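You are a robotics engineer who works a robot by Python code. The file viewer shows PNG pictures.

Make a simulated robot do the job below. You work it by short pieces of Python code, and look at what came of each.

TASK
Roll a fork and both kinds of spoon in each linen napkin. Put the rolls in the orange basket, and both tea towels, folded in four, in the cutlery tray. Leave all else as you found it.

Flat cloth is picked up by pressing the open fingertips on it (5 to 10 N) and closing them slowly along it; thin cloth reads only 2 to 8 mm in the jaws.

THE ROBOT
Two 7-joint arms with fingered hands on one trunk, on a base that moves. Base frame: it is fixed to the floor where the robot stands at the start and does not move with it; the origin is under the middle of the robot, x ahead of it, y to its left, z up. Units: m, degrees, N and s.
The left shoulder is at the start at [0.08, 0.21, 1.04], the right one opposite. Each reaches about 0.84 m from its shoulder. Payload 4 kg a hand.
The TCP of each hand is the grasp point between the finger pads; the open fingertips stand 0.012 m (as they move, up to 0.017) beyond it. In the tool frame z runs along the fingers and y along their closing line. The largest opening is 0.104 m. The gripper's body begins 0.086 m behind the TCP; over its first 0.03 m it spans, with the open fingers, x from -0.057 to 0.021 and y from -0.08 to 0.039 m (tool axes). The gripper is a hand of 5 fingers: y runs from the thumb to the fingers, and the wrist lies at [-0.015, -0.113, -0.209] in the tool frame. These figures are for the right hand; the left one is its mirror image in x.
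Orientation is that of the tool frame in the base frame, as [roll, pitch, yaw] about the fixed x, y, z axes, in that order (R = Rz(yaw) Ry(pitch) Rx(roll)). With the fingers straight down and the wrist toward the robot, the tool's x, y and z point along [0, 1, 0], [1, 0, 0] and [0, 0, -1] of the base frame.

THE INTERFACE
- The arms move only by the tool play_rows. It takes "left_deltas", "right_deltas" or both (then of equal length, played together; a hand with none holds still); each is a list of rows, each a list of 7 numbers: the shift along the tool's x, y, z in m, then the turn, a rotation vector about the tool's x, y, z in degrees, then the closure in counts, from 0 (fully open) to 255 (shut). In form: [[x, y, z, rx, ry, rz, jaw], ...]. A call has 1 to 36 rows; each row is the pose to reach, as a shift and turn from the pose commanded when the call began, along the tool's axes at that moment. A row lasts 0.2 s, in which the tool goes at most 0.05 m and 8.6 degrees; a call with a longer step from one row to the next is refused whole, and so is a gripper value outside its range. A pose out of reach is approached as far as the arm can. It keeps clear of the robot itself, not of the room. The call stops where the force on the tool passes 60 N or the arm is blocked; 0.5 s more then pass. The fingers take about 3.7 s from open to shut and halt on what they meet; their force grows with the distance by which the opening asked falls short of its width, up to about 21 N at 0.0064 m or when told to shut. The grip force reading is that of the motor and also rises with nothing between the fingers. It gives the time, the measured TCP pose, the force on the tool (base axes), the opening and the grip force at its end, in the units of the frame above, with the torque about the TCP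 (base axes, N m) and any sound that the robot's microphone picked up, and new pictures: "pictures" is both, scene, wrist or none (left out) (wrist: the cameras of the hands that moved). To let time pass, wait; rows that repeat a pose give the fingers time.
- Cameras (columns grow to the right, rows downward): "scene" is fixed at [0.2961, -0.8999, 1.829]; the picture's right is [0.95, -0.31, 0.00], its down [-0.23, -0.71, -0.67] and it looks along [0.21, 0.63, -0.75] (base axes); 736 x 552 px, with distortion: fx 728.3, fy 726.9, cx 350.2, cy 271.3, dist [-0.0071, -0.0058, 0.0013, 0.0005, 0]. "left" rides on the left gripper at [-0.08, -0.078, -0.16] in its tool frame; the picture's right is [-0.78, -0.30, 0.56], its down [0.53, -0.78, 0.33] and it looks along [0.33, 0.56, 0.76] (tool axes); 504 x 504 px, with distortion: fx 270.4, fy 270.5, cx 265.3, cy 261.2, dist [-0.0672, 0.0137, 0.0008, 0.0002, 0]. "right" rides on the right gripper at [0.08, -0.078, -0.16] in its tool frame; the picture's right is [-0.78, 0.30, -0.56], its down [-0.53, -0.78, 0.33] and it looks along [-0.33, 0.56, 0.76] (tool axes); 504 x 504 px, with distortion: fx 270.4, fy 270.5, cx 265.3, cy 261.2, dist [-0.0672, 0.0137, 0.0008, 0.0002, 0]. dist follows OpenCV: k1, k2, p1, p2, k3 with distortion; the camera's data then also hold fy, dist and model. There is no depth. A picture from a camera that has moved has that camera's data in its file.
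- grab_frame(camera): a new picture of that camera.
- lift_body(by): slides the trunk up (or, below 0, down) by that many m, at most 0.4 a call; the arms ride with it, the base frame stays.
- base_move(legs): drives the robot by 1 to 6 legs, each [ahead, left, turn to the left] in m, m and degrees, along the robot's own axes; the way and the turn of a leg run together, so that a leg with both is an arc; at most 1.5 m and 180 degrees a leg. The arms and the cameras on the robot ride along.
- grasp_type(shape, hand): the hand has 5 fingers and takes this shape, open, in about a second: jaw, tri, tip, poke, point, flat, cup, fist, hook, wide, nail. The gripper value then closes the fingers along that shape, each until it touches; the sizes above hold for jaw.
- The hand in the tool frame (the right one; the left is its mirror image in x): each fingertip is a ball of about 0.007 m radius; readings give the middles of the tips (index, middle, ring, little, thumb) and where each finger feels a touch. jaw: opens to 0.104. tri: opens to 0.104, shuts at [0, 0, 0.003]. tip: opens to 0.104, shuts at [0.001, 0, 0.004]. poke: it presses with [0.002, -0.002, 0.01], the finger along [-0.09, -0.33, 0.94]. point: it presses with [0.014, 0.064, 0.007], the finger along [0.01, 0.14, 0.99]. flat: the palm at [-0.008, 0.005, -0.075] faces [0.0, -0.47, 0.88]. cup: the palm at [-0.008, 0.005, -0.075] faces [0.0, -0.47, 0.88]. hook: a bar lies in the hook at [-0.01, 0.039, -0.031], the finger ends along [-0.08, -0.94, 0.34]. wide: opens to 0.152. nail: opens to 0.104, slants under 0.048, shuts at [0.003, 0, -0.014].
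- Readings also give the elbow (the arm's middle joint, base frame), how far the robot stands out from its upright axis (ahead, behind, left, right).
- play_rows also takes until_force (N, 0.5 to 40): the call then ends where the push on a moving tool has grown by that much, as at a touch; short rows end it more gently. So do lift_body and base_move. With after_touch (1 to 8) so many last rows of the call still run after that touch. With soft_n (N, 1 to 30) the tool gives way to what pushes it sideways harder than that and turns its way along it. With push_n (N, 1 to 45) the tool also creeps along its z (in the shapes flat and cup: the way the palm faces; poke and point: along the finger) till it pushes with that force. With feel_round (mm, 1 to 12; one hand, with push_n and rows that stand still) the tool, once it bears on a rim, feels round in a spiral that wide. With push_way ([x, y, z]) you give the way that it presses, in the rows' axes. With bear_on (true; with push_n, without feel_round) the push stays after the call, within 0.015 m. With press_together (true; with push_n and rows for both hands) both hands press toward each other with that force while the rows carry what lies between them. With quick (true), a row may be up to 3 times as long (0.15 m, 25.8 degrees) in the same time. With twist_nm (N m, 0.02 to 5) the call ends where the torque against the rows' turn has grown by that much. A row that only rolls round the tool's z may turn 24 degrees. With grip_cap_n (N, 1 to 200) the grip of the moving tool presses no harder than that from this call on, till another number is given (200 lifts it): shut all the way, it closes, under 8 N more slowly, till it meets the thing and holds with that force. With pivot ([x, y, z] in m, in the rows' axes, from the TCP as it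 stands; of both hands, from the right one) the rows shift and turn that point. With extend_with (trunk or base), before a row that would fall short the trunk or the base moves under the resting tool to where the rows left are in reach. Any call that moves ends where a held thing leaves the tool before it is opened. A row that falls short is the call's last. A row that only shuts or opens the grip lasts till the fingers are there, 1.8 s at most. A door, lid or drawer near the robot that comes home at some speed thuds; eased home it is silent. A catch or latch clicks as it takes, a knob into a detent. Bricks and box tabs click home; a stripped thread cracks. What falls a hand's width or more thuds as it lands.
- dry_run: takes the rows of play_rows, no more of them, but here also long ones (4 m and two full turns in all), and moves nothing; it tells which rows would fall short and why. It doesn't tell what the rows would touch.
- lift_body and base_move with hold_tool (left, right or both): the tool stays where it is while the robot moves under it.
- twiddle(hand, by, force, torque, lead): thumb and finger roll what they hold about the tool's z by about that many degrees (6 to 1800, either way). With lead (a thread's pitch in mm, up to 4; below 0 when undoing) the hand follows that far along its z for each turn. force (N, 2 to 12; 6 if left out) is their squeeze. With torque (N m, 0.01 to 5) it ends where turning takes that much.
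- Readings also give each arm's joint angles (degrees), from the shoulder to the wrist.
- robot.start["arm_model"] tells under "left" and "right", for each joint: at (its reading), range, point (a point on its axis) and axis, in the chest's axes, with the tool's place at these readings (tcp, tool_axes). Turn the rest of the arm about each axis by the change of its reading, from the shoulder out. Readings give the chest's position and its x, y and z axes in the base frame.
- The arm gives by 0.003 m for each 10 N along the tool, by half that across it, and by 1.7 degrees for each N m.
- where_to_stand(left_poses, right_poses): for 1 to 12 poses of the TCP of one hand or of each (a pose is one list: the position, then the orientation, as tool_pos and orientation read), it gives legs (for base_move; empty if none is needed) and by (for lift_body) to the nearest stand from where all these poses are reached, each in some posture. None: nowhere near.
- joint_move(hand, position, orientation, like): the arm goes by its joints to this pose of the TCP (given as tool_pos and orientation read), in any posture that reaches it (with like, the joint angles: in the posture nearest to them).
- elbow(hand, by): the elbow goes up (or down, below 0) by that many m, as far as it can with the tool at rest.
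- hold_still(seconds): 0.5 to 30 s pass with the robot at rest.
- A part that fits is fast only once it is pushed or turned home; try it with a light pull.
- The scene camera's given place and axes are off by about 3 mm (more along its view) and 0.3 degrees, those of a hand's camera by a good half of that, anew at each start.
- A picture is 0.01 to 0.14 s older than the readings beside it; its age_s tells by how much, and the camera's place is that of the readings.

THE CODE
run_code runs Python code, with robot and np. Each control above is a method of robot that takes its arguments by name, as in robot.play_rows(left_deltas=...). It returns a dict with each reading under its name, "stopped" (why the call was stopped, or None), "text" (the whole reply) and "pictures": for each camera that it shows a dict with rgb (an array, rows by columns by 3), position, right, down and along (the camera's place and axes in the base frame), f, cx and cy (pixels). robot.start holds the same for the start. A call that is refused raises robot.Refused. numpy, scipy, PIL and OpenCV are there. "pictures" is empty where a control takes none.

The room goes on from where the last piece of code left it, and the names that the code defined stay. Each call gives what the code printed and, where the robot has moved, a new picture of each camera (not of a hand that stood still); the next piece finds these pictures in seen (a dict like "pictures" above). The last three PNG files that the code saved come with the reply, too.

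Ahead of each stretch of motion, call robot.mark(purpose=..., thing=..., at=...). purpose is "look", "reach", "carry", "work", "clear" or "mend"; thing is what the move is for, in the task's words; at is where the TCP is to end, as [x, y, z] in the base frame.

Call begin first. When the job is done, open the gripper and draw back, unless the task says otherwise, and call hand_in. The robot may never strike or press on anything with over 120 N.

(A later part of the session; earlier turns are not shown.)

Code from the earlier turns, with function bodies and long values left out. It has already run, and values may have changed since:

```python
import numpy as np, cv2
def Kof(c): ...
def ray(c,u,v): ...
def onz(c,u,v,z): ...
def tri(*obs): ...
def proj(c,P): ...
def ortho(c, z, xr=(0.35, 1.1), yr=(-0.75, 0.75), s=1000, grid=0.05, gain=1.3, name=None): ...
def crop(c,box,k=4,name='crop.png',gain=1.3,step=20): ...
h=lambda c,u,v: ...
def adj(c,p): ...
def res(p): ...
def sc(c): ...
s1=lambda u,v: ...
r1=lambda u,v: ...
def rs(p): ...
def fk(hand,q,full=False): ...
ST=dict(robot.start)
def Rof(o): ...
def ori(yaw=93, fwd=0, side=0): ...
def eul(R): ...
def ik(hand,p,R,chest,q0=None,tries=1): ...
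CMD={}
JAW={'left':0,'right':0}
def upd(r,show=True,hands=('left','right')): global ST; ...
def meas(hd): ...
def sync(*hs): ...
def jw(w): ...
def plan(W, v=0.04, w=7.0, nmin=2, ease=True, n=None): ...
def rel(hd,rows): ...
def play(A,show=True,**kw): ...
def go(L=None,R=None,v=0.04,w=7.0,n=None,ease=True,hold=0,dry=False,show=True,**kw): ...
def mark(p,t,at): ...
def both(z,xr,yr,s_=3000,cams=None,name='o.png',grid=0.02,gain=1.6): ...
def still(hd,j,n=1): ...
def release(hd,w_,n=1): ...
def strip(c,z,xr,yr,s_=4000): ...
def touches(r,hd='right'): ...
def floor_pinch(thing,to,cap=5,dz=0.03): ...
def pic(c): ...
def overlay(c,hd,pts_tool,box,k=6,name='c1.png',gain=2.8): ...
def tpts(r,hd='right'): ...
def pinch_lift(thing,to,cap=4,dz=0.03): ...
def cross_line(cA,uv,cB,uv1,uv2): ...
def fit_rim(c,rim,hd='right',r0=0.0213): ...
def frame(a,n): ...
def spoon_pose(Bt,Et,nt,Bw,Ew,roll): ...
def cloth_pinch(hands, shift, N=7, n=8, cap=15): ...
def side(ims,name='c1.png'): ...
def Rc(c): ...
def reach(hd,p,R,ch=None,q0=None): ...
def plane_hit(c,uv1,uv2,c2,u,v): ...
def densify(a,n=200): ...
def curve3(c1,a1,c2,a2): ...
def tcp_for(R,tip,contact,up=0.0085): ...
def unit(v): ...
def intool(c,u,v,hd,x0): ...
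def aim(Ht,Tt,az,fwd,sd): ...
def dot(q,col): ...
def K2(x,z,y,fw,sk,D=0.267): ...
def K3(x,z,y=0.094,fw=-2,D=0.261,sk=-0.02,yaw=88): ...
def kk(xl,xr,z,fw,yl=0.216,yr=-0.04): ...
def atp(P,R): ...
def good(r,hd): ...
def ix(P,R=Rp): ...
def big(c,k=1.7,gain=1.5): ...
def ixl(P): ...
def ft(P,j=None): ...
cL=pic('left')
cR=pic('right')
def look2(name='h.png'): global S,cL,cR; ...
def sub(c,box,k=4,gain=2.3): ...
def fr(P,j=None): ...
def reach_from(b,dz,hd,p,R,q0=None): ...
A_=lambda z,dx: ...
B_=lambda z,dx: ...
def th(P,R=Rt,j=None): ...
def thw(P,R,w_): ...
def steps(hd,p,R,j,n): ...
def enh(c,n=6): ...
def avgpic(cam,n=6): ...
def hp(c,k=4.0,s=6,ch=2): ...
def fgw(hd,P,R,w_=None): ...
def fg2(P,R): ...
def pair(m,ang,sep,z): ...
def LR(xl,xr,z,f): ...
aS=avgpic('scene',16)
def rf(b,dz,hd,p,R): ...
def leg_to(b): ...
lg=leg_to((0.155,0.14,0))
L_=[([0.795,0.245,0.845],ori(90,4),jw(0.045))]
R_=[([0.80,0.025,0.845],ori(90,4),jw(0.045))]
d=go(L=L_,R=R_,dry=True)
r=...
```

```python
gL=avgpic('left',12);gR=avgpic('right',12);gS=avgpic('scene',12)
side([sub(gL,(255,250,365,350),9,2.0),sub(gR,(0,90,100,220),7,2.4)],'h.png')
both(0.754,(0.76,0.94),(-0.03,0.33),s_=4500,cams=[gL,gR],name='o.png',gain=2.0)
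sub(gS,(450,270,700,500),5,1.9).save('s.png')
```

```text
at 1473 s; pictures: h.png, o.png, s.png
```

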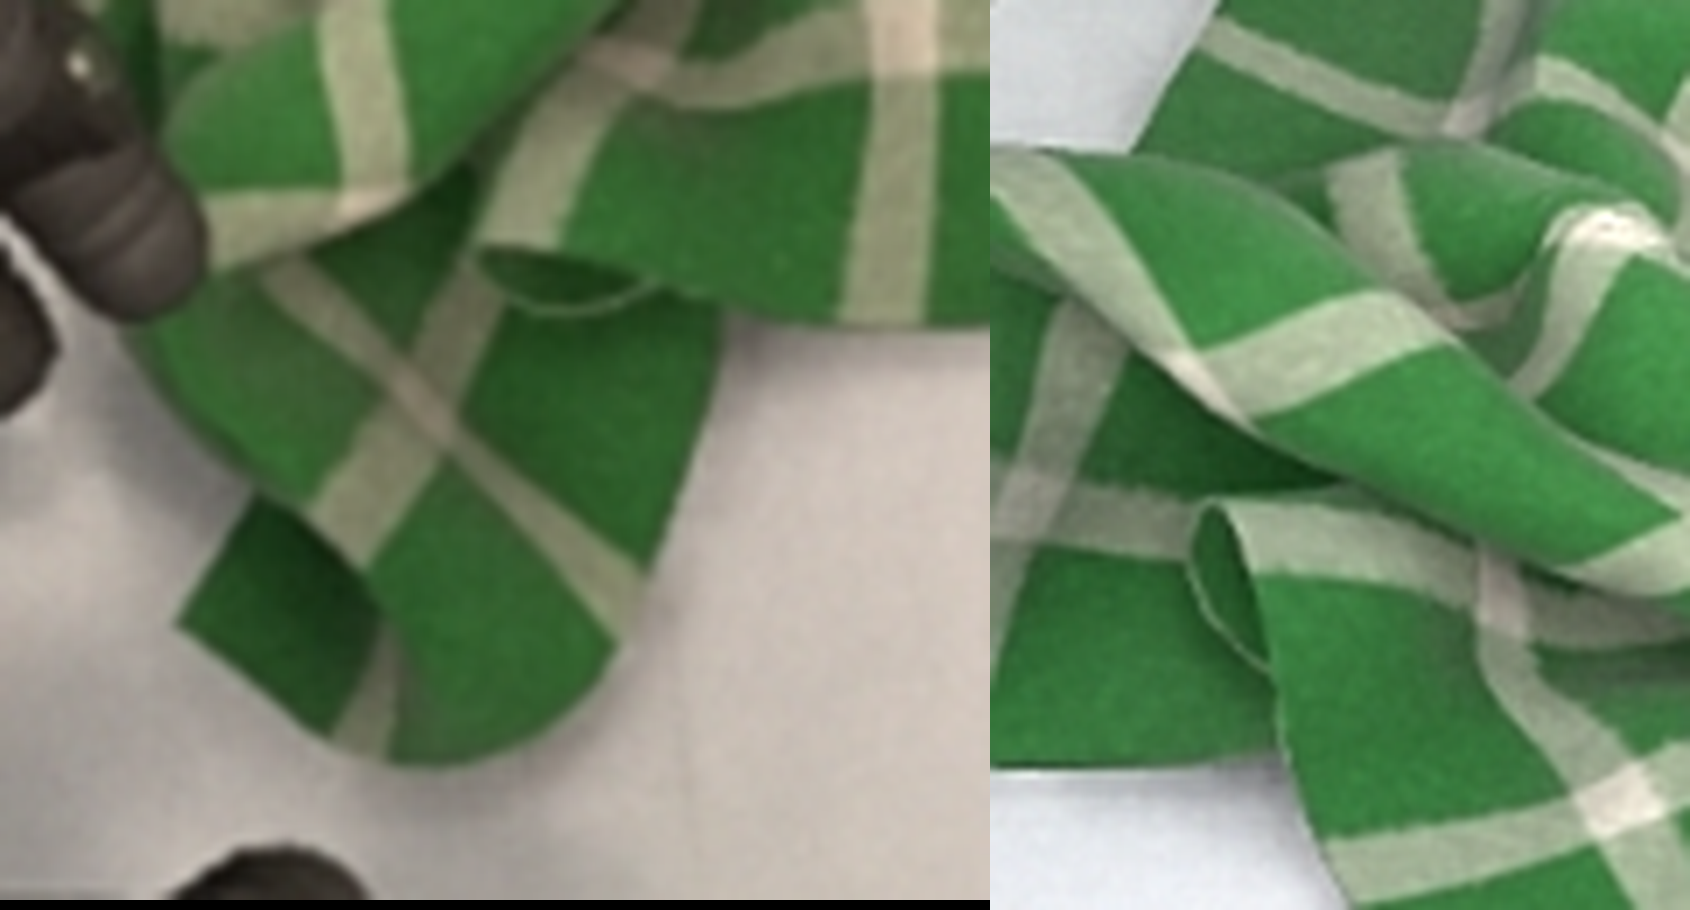

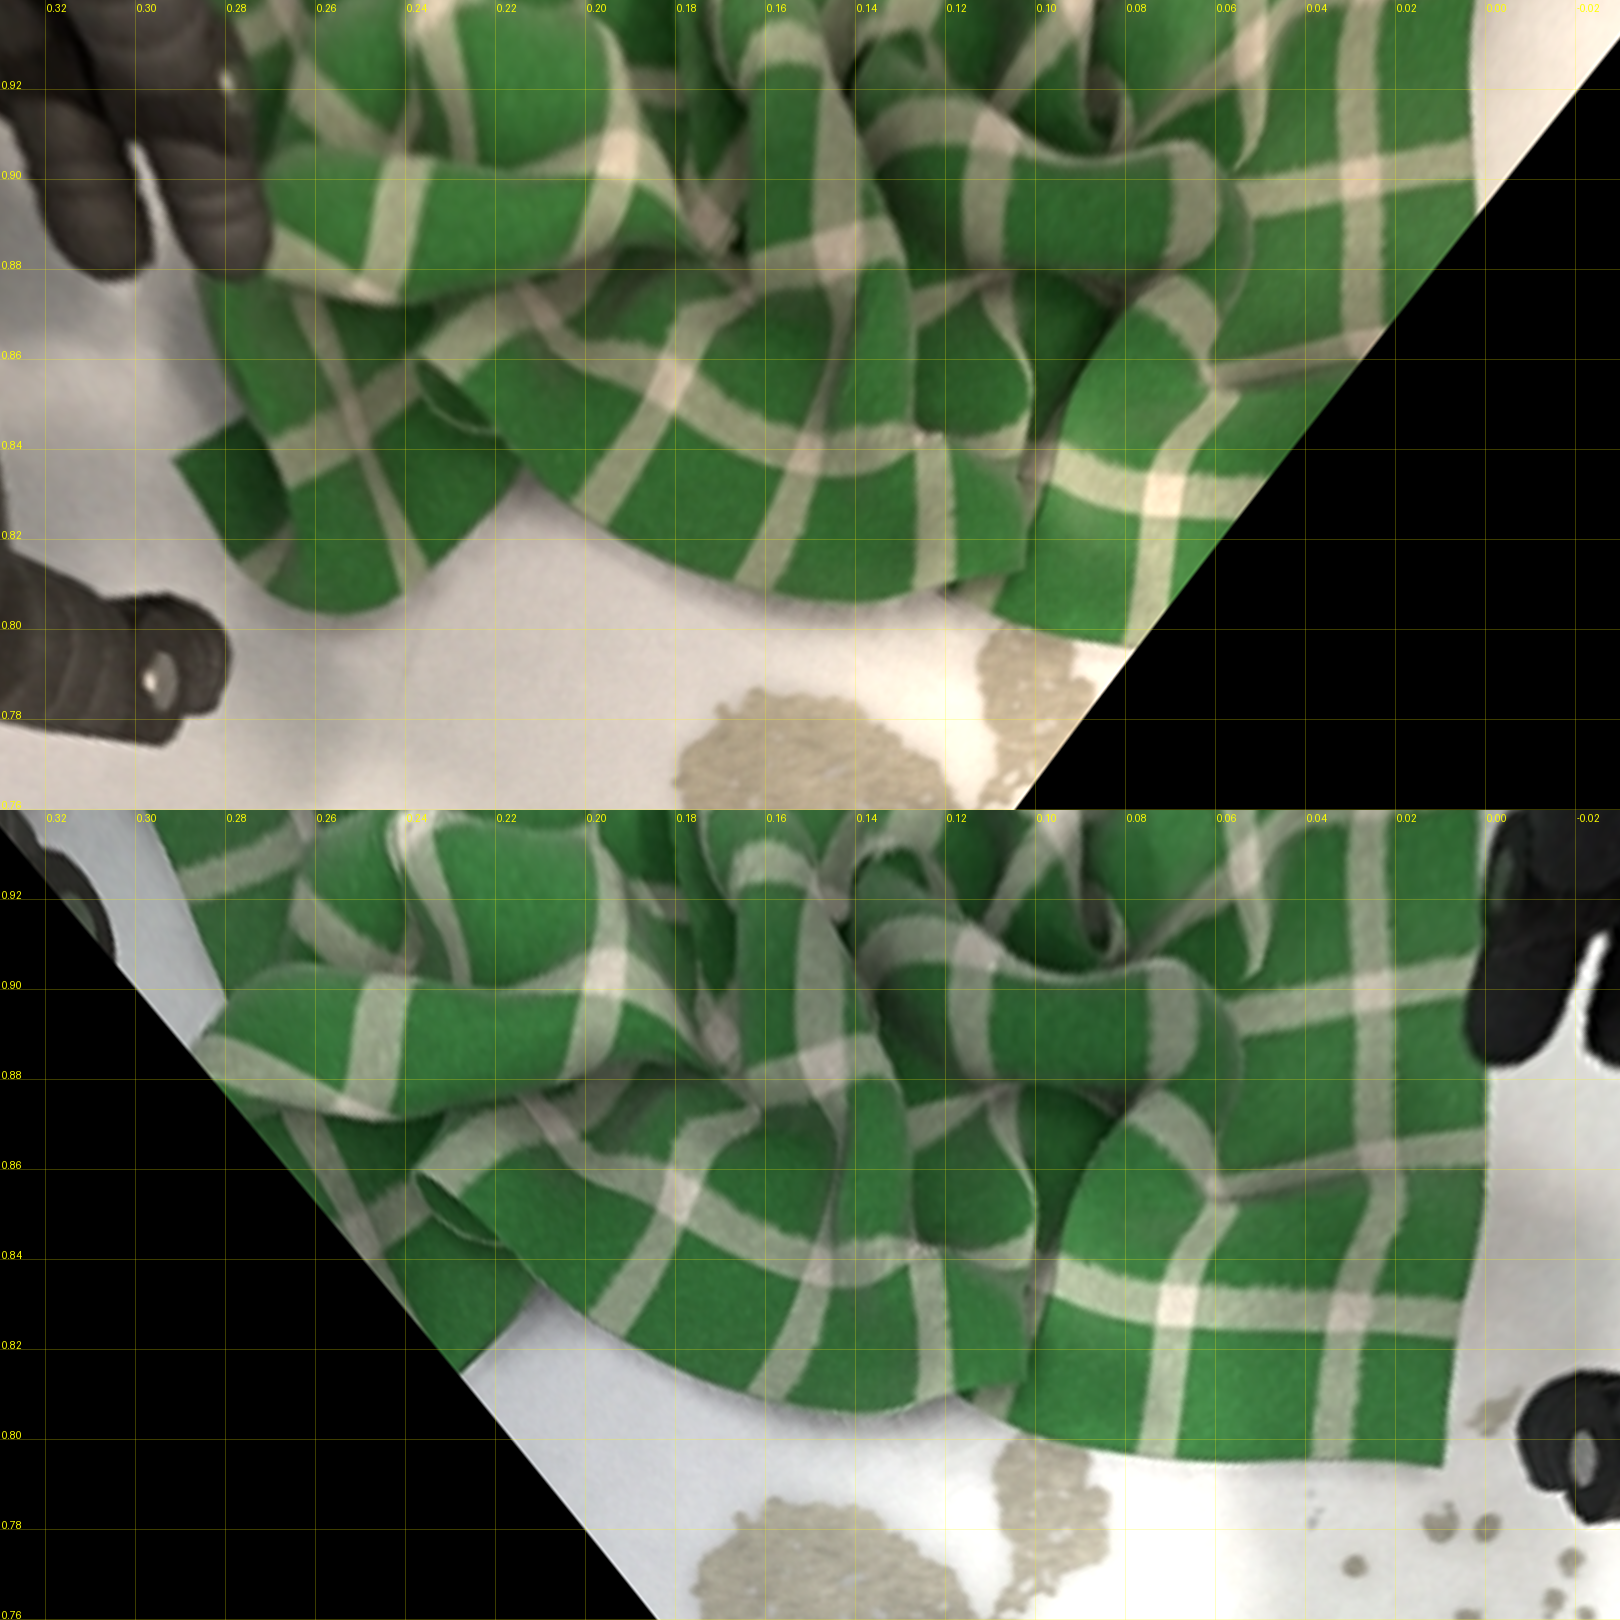

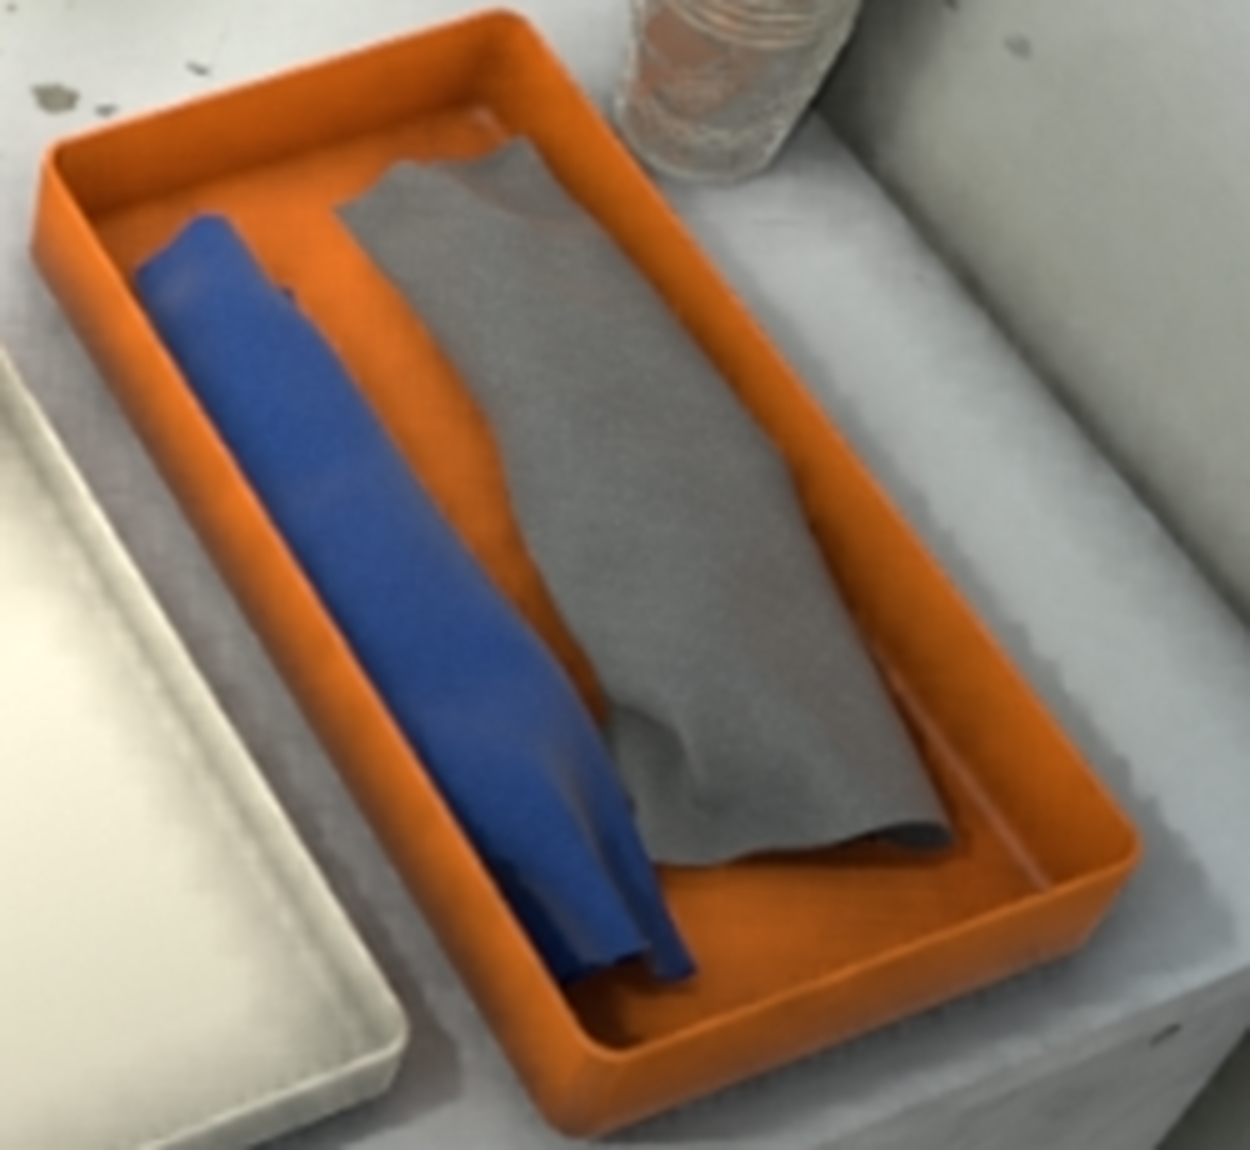

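```python
def idx(hd,P,R,w_):
    return (np.array(P,float)-R.apply([-0.009 if hd=='left' else 0.009,w_/2+0.007,0.004]),R,jw(w_))
mark('reach','green tea towel',[0.803,0.29,0.762])
Rl=ori(90,-3)
a=idx('left',[0.8315,0.282,0.795],Rl,0.045);b_=idx('left',[0.8315,0.2805,0.7635],Rl,0.045)
Rr=ori(90,1)
c1=thw([0.801,0.027,0.81],Rr,0.045);c2=thw([0.801,0.027,0.785],Rr,0.045)
d=go(L=[a,b_],R=[c1,c2],dry=True)
if 'every row' in d['text']:
    r=go(L=[a,b_],R=[c1,c2],v=0.02)
    look2()
    side([big(cL,1.8,1.6),big(cR,1.8,1.6)],'h.png')
```

```text
5 rows; every row is in reach
left fingertips at the last pose, as now bent (base frame): [[0.831, 0.28, 0.763], [0.831, 0.298, 0.763], [0.798, 0.314, 0.825], [0.798, 0.325, 0.831], [0.772, 0.289, 0.767]]
right fingertips at the last pose, as now bent (base frame): [[0.86, 0.036, 0.783], [0.86, 0.018, 0.784], [0.822, 0.002, 0.844], [0.821, -0.009, 0.85], [0.801, 0.027, 0.784]]
t 1474.4 stopped: None
  left [0.8031, 0.2892, 0.7693] [-177.1, 0.1, 89.9] F [-0.2, -0.3, 1.6] w 0.0442 gf 0.0 q [19.3, 47.1, -48.0, 64.6, 19.4, -67.2, 25.5] el [0.432, 0.433, 0.924]
  right [0.8308, 0.0276, 0.788] [179.1, 0.2, 89.8] F [-1.5, 0.1, -0.2] w 0.0429 gf 0.0 q [20.5, 67.2, -82.7, 59.2, 39.1, -56.1, 48.1] el [0.487, -0.186, 1.019]
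  > left joints allow a turn about the tool's z of: [80.0, -80.0]
  > right joints allow a turn about the tool's z of: [70.0, -70.0]
  > stops so far: 1, the hardest at 63 N
at 1474 s; pictures: scene, right, left, h.png
```

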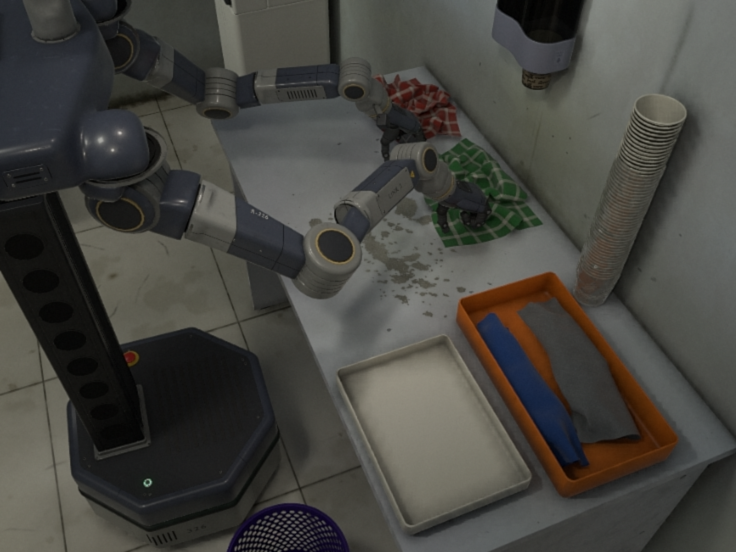

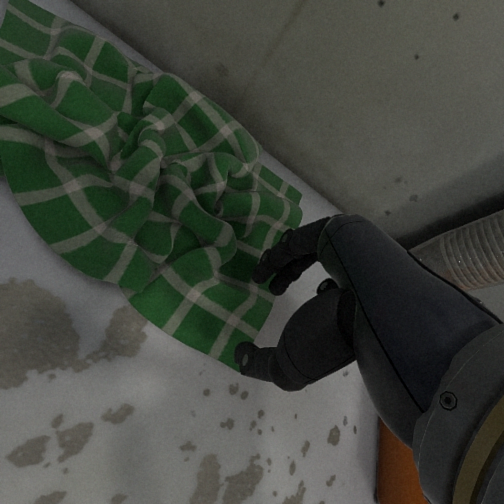

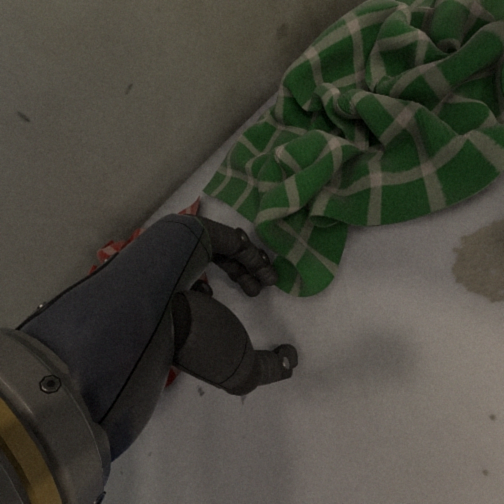

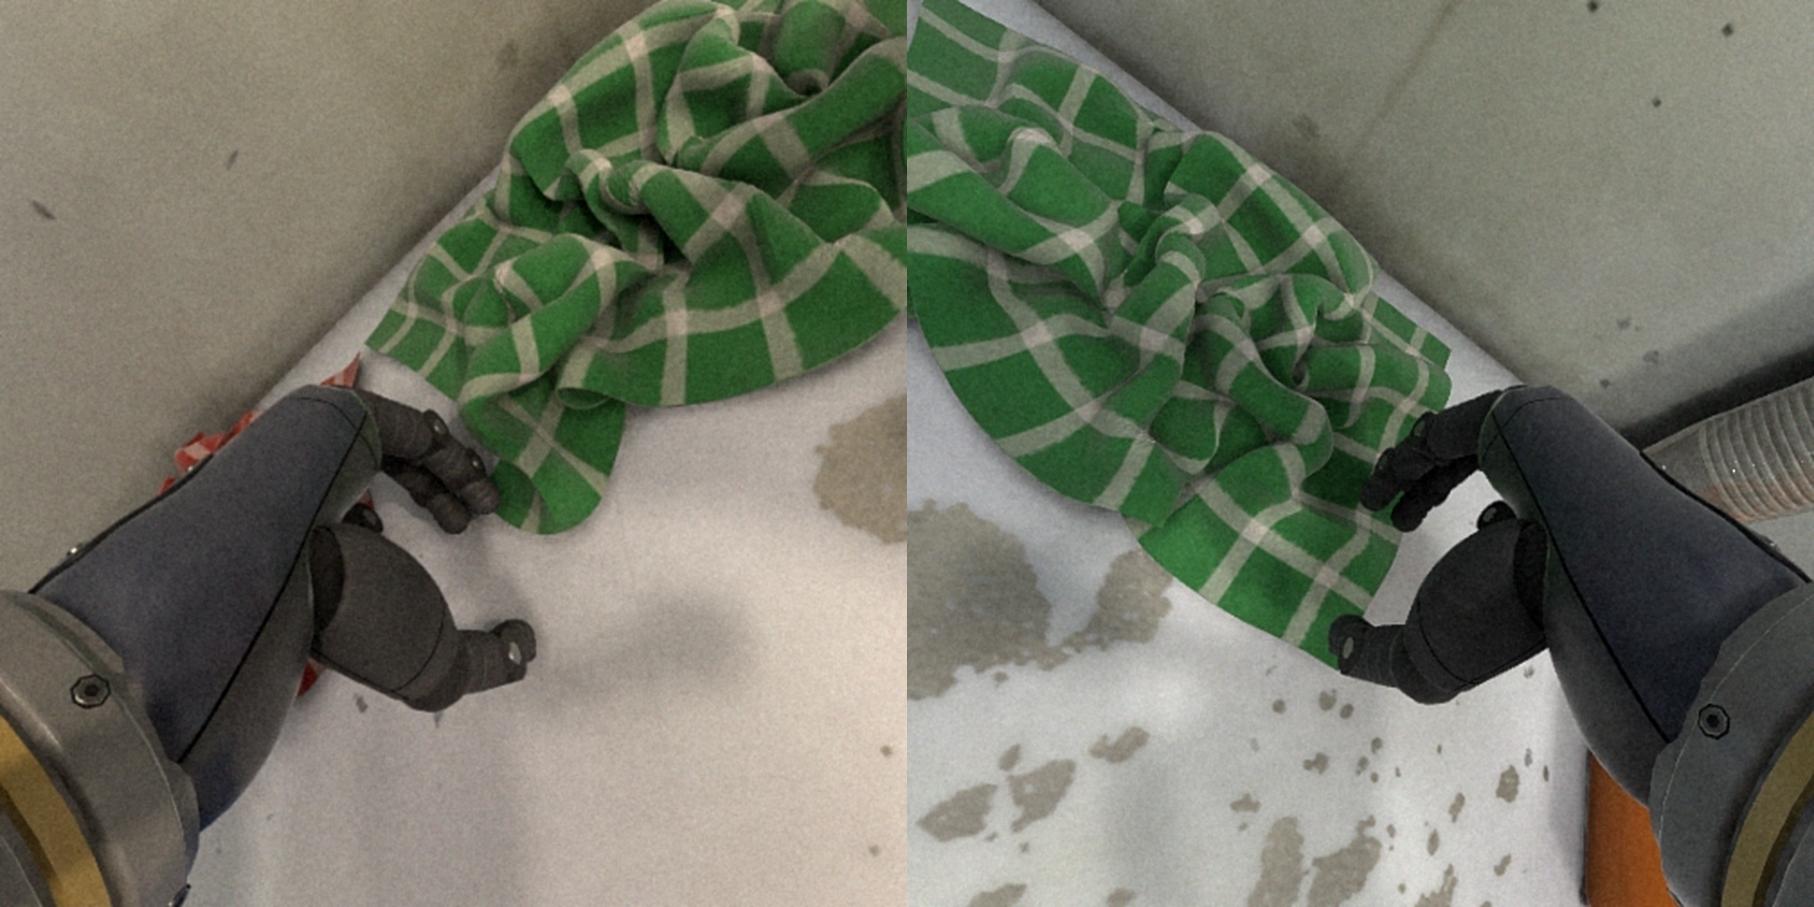

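```python
mark('work','green tea towel',[0.742,0.32,0.762])
p,R=CMD['left']
r=play({'left':[(p+[0,-0.0015,0],R,JAW['left'])]*5},push_n=4)
p,R=CMD['left']
r=play({'left':steps('left',p+[-0.062,0.032,0],R,JAW['left'],10)},push_n=4)
cL=avgpic('left',4)
big(cL,2.2,1.6).save('h.png')
```

```text
t 1475.9 stopped: None
  left [0.8024, 0.2877, 0.7647] [-177.2, 0.1, 89.9] F [0.0, 0.4, 1.2] w 0.0442 gf 0.1 q [19.1, 46.7, -48.1, 64.3, 19.0, -66.7, 25.7] el [0.431, 0.432, 0.923]
  > left_mean force: [-0.06, 0.39, 1.08]
  > right_mean force: [-1.54, 0.15, -0.3]
  > left joints allow a turn about the tool's z of: [80.0, -80.0]
  > stops so far: 1, the hardest at 63 N
t 1478.4 stopped: None
  left [0.7401, 0.3199, 0.7636] [-177.4, 0.2, 89.9] F [0.6, -0.5, 2.7] w 0.0447 gf 0.1 q [30.8, 35.3, -49.9, 82.0, 15.1, -72.3, 21.2] el [0.37, 0.446, 0.886]
  > left joints allow a turn about the tool's z of: [110.0, -120.0]
  > stops so far: 1, the hardest at 63 N
at 1478 s; pictures: scene, left, h.png
```

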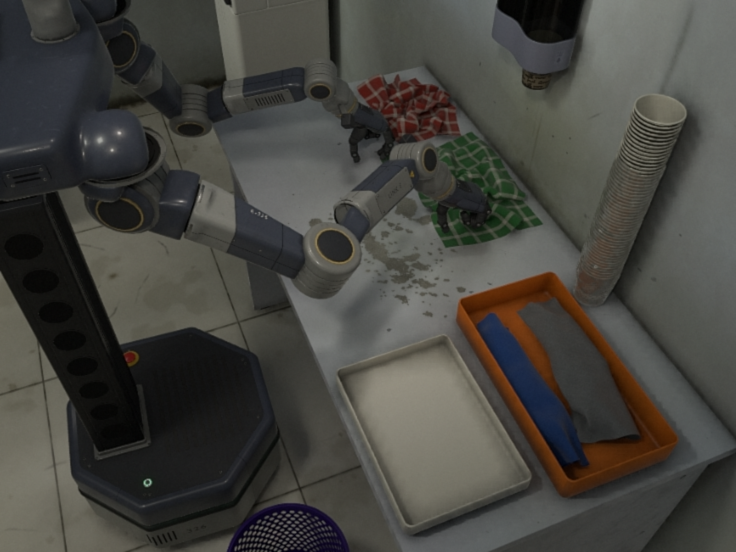

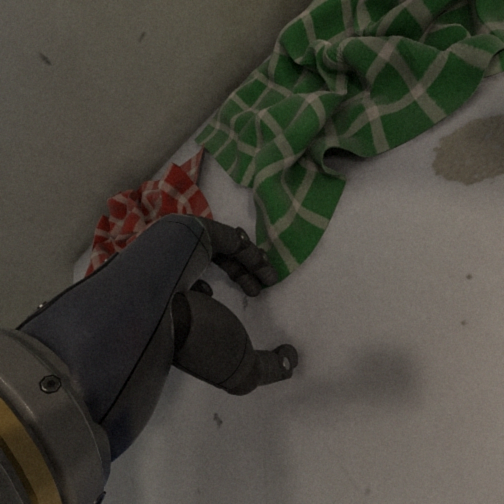

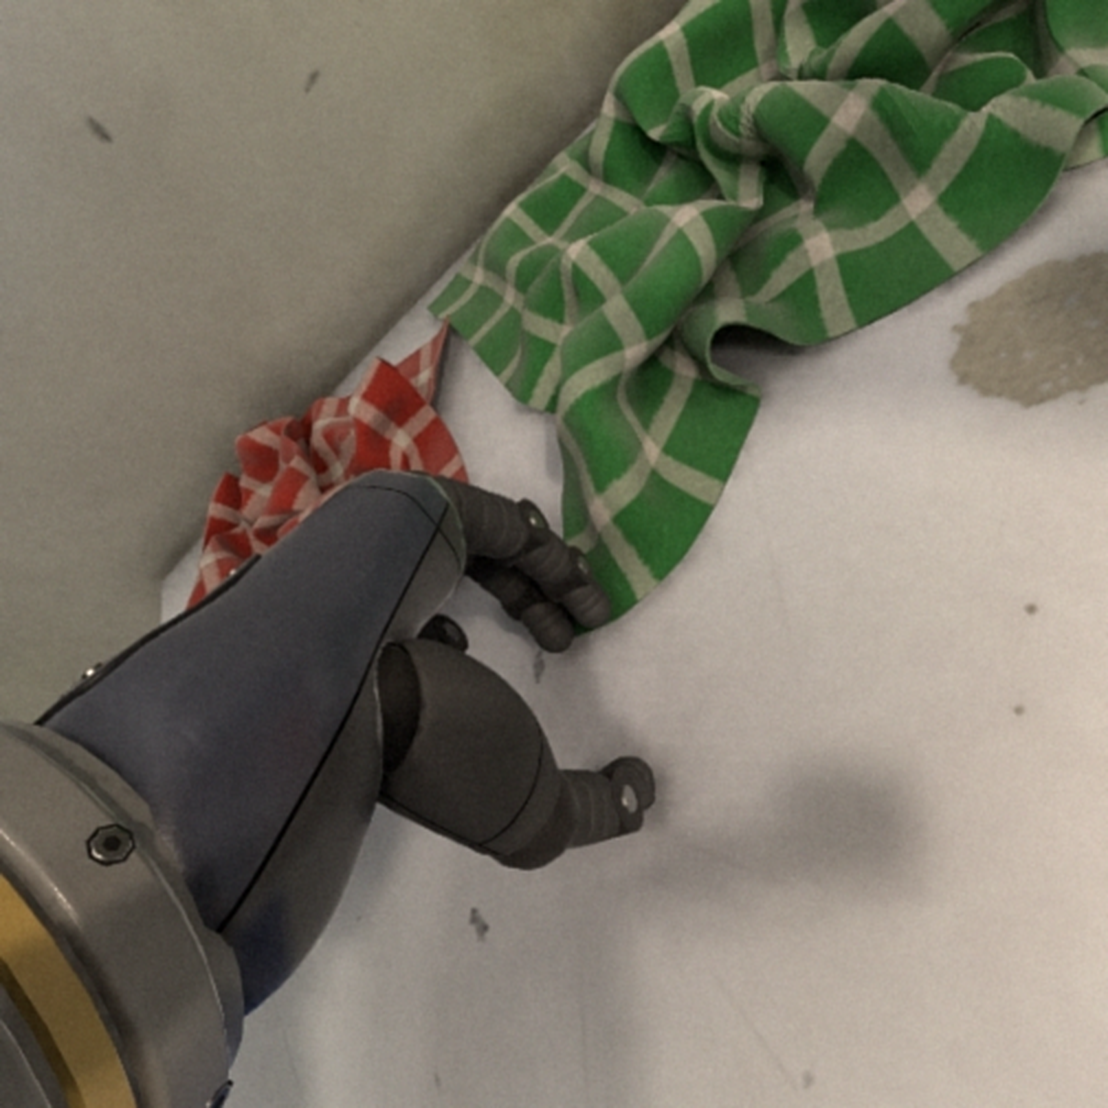

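```python
mark('reach','green tea towel',[0.795,0.295,0.785])
sync('left');p,R=CMD['left']
r=go(L=[(p+[0.002,0,0.02],R,None),([0.785,0.30,0.80],ori(85,1),None)],v=0.02)
gL=avgpic('left',8);gR=avgpic('right',8)
side([ortho(gL,0.754,(0.73,0.89),(0.19,0.35),5500,0.02,2.0),ortho(gR,0.754,(0.76,0.92),(-0.03,0.13),5500,0.02,2.2)],'o.png')
```

```text
t 1480.0 stopped: None
  left [0.7855, 0.3002, 0.799] [179.6, 0.1, 85.1] F [-1.5, 0.1, 1.7] w 0.0433 gf 0.1 q [24.7, 43.6, -47.1, 75.3, 20.1, -69.9, 18.5] el [0.411, 0.445, 0.911]
  > left joints allow a turn about the tool's z of: [90.0, -110.0]
  > stops so far: 1, the hardest at 63 N
at 1480 s; pictures: scene, left, o.png
```

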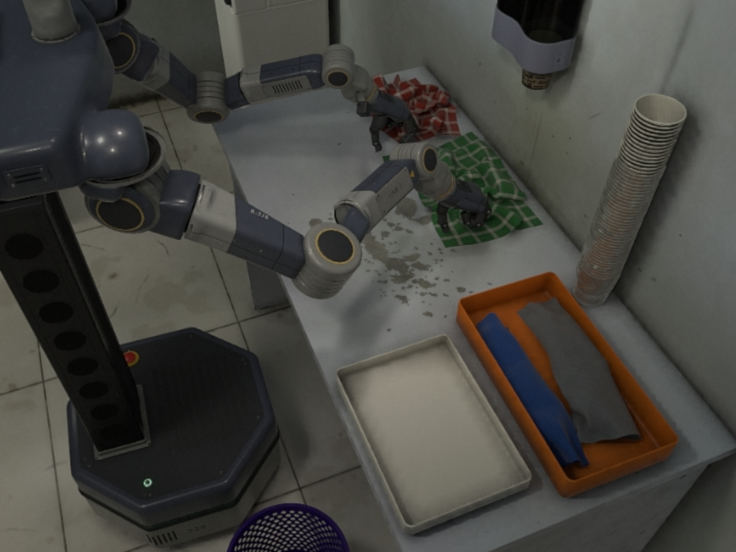

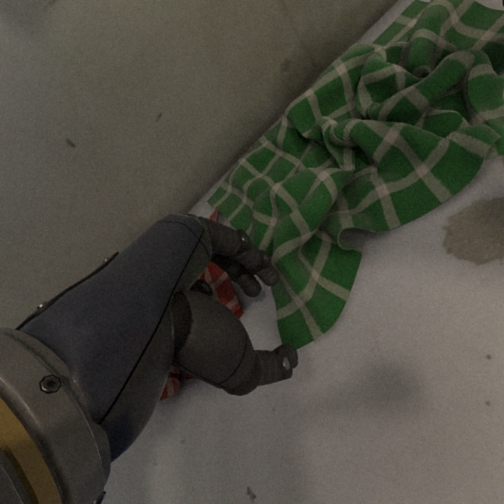

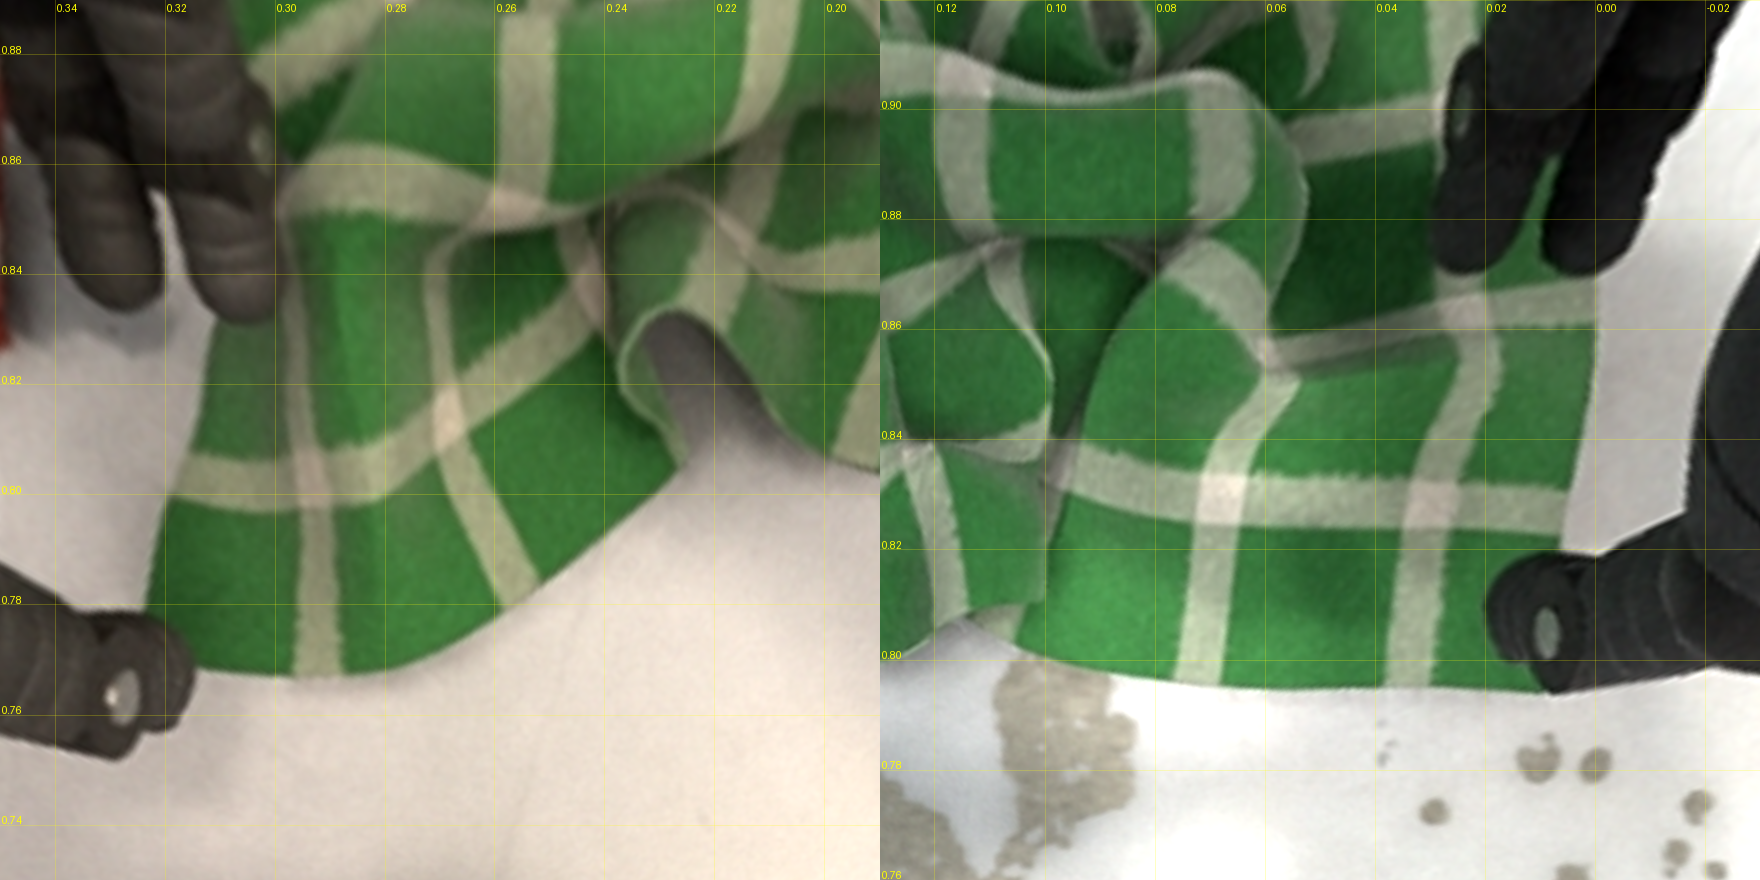

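```python
mark('reach','green tea towel',[0.815,0.16,0.762])
Rl=ori(81,0.5);Rr=ori(87,0.5)
a=thw([0.7765,0.3065,0.7635],Rl,0.043);c=thw([0.8015,0.026,0.7635],Rr,0.043)
a0=(a[0]+[0,0,0.014],a[1],a[2]);c0=(c[0]+[0,0,0.012],c[1],c[2])
r=go(L=[a0,a],R=[c0,c],v=0.012)
r=cloth_pinch(['left','right'],{'left':Rl.apply([0,-0.019,0])*[1,1,0],'right':Rr.apply([0,-0.019,0])*[1,1,0]},N=9,n=11,cap=18)
print(good(r,'left'),good(r,'right'))
look2()
side([big(cL,1.8,1.6),big(cR,1.8,1.6)],'h.png')
```

```text
t 1481.7 stopped: None
  left [0.8049, 0.302, 0.7656] [-180.0, 0.1, 81.1] F [-0.7, 0.1, 1.3] w 0.0433 gf 0.0 q [23.0, 44.7, -46.6, 65.7, 24.1, -62.0, 11.6] el [0.418, 0.442, 0.915]
  right [0.8297, 0.0248, 0.7664] [179.6, 0.1, 87.0] F [-1.1, 0.0, -0.1] w 0.0425 gf 0.0 q [19.3, 65.1, -82.8, 56.8, 36.5, -55.4, 51.2] el [0.485, -0.179, 1.009]
  > left joints allow a turn about the tool's z of: [70.0, -100.0]
  > right joints allow a turn about the tool's z of: [60.0, -70.0]
  > stops so far: 1, the hardest at 63 N
t 1483.0 stopped: None
  left [0.8049, 0.3023, 0.7629] [179.5, 0.2, 81.1] F [-1.1, 0.7, 8.1] w 0.0442 gf 0.1 q [22.9, 44.4, -46.5, 65.1, 24.0, -60.9, 11.4] el [0.417, 0.441, 0.914]
  right [0.8302, 0.0249, 0.7628] [179.6, 0.0, 87.0] F [-1.4, 0.0, 9.6] w 0.044 gf 0.1 q [18.7, 64.7, -82.5, 55.3, 36.6, -54.5, 50.6] el [0.485, -0.176, 1.007]
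  > left_mean force: [-0.54, 0.49, 5.7]
  > right_mean force: [-1.49, -0.05, 6.32]
  > left joints allow a turn about the tool's z of: [70.0, -100.0]
  > right joints allow a turn about the tool's z of: [60.0, -70.0]
  > stops so far: 1, the hardest at 63 N
t 1486.1 stopped: stopped in row 13 (right hand): the held thing left the tool; the commanded pose is now the measured one
  left [0.7888, 0.3049, 0.7629] [179.2, 0.3, 81.2] F [0.2, -0.3, 3.1] w 0.0059 gf 18.0 q [25.5, 41.2, -46.9, 70.4, 22.4, -62.6, 11.4] el [0.401, 0.443, 0.903]
  right [0.8145, 0.0256, 0.7631] [178.8, -0.2, 87.0] F [-0.4, -0.7, 4.9] w 0.0 gf 0.1 q [21.9, 63.0, -83.4, 61.7, 33.0, -56.5, 53.7] el [0.475, -0.188, 1.0]
  > left_mean force: [2.07, -1.13, 9.49]
  > right_mean force: [0.83, 0.5, 8.89]
  > left joints allow a turn about the tool's z of: [80.0, -110.0]
  > right joints allow a turn about the tool's z of: [70.0, -80.0]
  > stops so far: 1, the hardest at 63 N
  > stopped in row 13 (right hand): the held thing left the tool; the commanded pose is now the measured one
left [[-0.0089, 0.0087, 0.0033], [0.0076, 0.0078, 0.0025], [0.0254, -0.0045, -0.0651], [0.0373, -0.0057, -0.0695], [-0.0022, -0.0052, 0.0011]]
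right [[0.0086, 0.0081, 0.0052], [-0.0091, 0.0005, 0.0038], [-0.0249, -0.0077, -0.0569], [-0.0358, -0.008, -0.0622], [0.0023, -0.0009, 0.0018]]
(0.0156, 0.0156) (0.0115, 0.0115)
at 1486 s; pictures: scene, right, left, h.png
```

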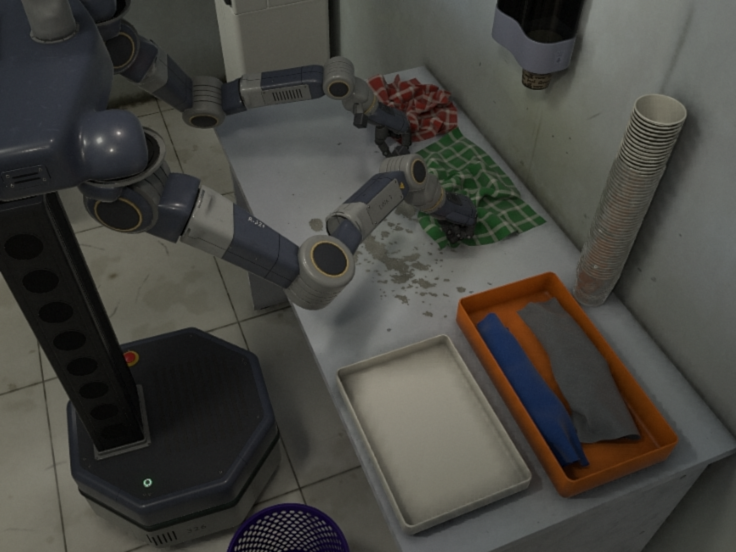

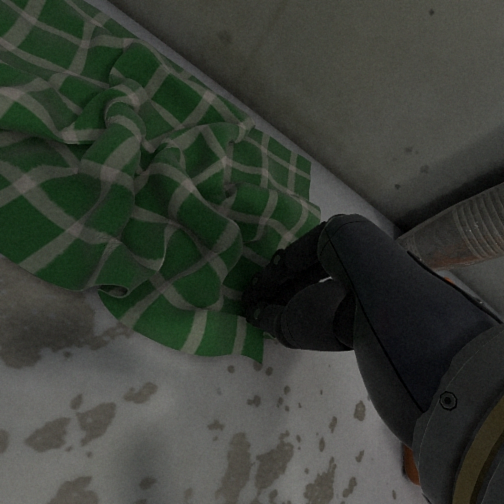

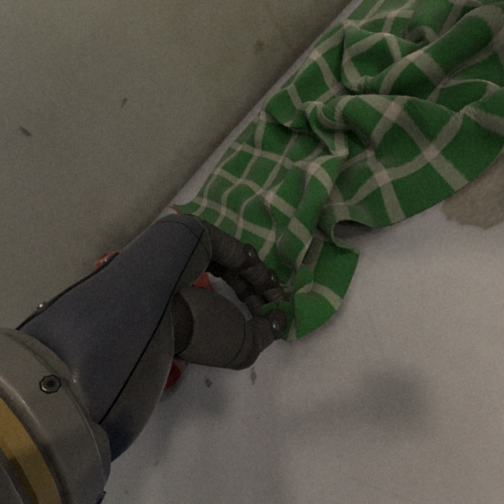

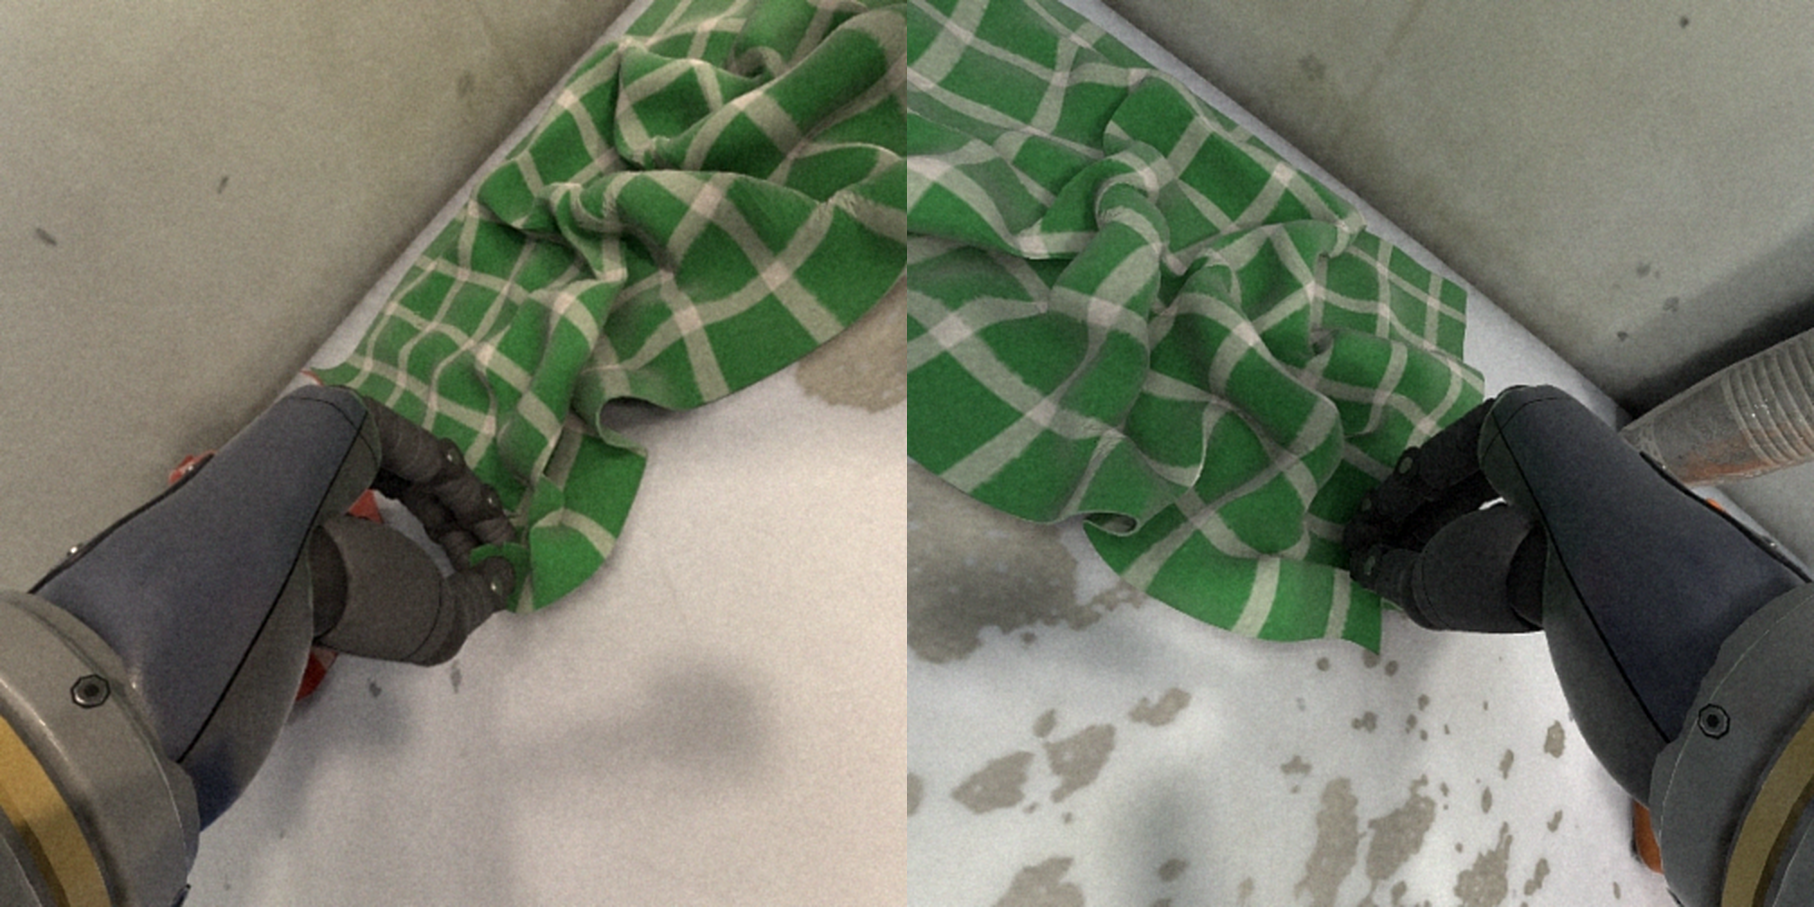

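```python
mark('mend','green tea towel',[0.805,0.025,0.79])
sync('right');p,R=CMD['right']
r=go(R=[(p+[0,0,0.012],R,jw(0.01)),(p+[-0.008,0,0.03],ori(88,2),jw(0.045))],n=6)
gR=avgpic('right',8)
side([ortho(gR,0.754,(0.74,0.90),(-0.04,0.12),5500,0.02,2.2),sub(gR,(130,220,330,400),4.8,2.2)],'o.png')
```

```text
t 1487.9 stopped: None
  right [0.8052, 0.0264, 0.79] [178.2, 0.2, 88.0] F [0.2, -0.8, -0.2] w 0.0444 gf 0.1 q [24.3, 64.2, -82.6, 67.9, 32.9, -60.6, 53.4] el [0.472, -0.199, 1.005]
  > right joints allow a turn about the tool's z of: [80.0, -90.0]
  > stops so far: 1, the hardest at 63 N
Traceback (most recent call last):
  File "code497", line 5, in <module>
    side([ortho(gR,0.754,(0.74,0.90),(-0.04,0.12),5500,0.02,2.2),sub(gR,(130,220,330,400),4.8,2.2)],'o.png')
                                                                 ~~~^^^^^^^^^^^^^^^^^^^^^^^^^^^^^^
  File "code376", line 6, in sub
    return Image.fromarray(a).resize((a.shape[1]*k,a.shape[0]*k),Image.LANCZOS)
           ~~~~~~~~~~~~~~~~~~~~~~~~~^^^^^^^^^^^^^^^^^^^^^^^^^^^^^^^^^^^^^^^^^^^
TypeError: 'float' object cannot be interpreted as an integer
at 1488 s; pictures: scene, right
```

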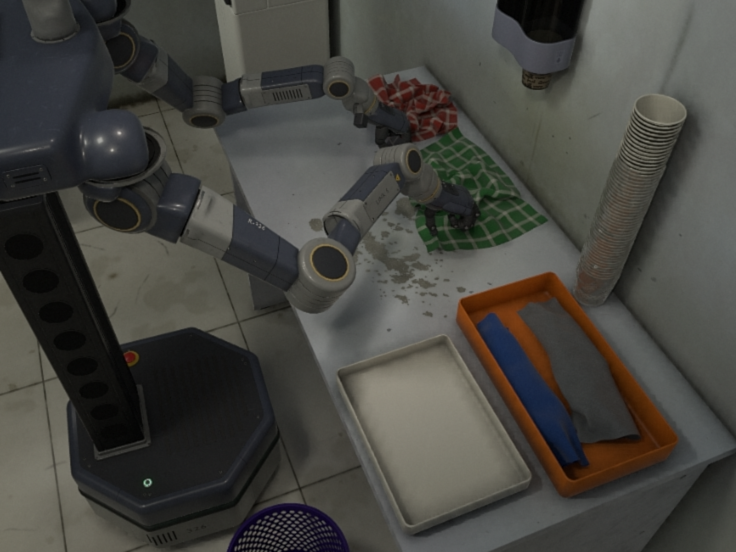

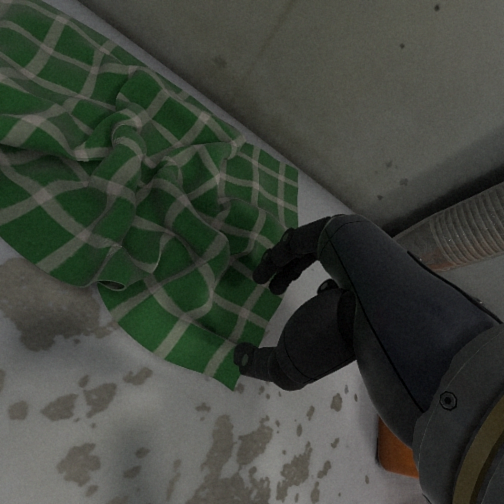

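```python
gR=avgpic('right',8);gS=avgpic('scene',10)
side([ortho(gR,0.754,(0.74,0.90),(-0.04,0.12),5500,0.02,2.2),sub(gS,(405,205,485,275),12,2.0)],'o.png')
```

```text
at 1488 s; pictures: o.png
```

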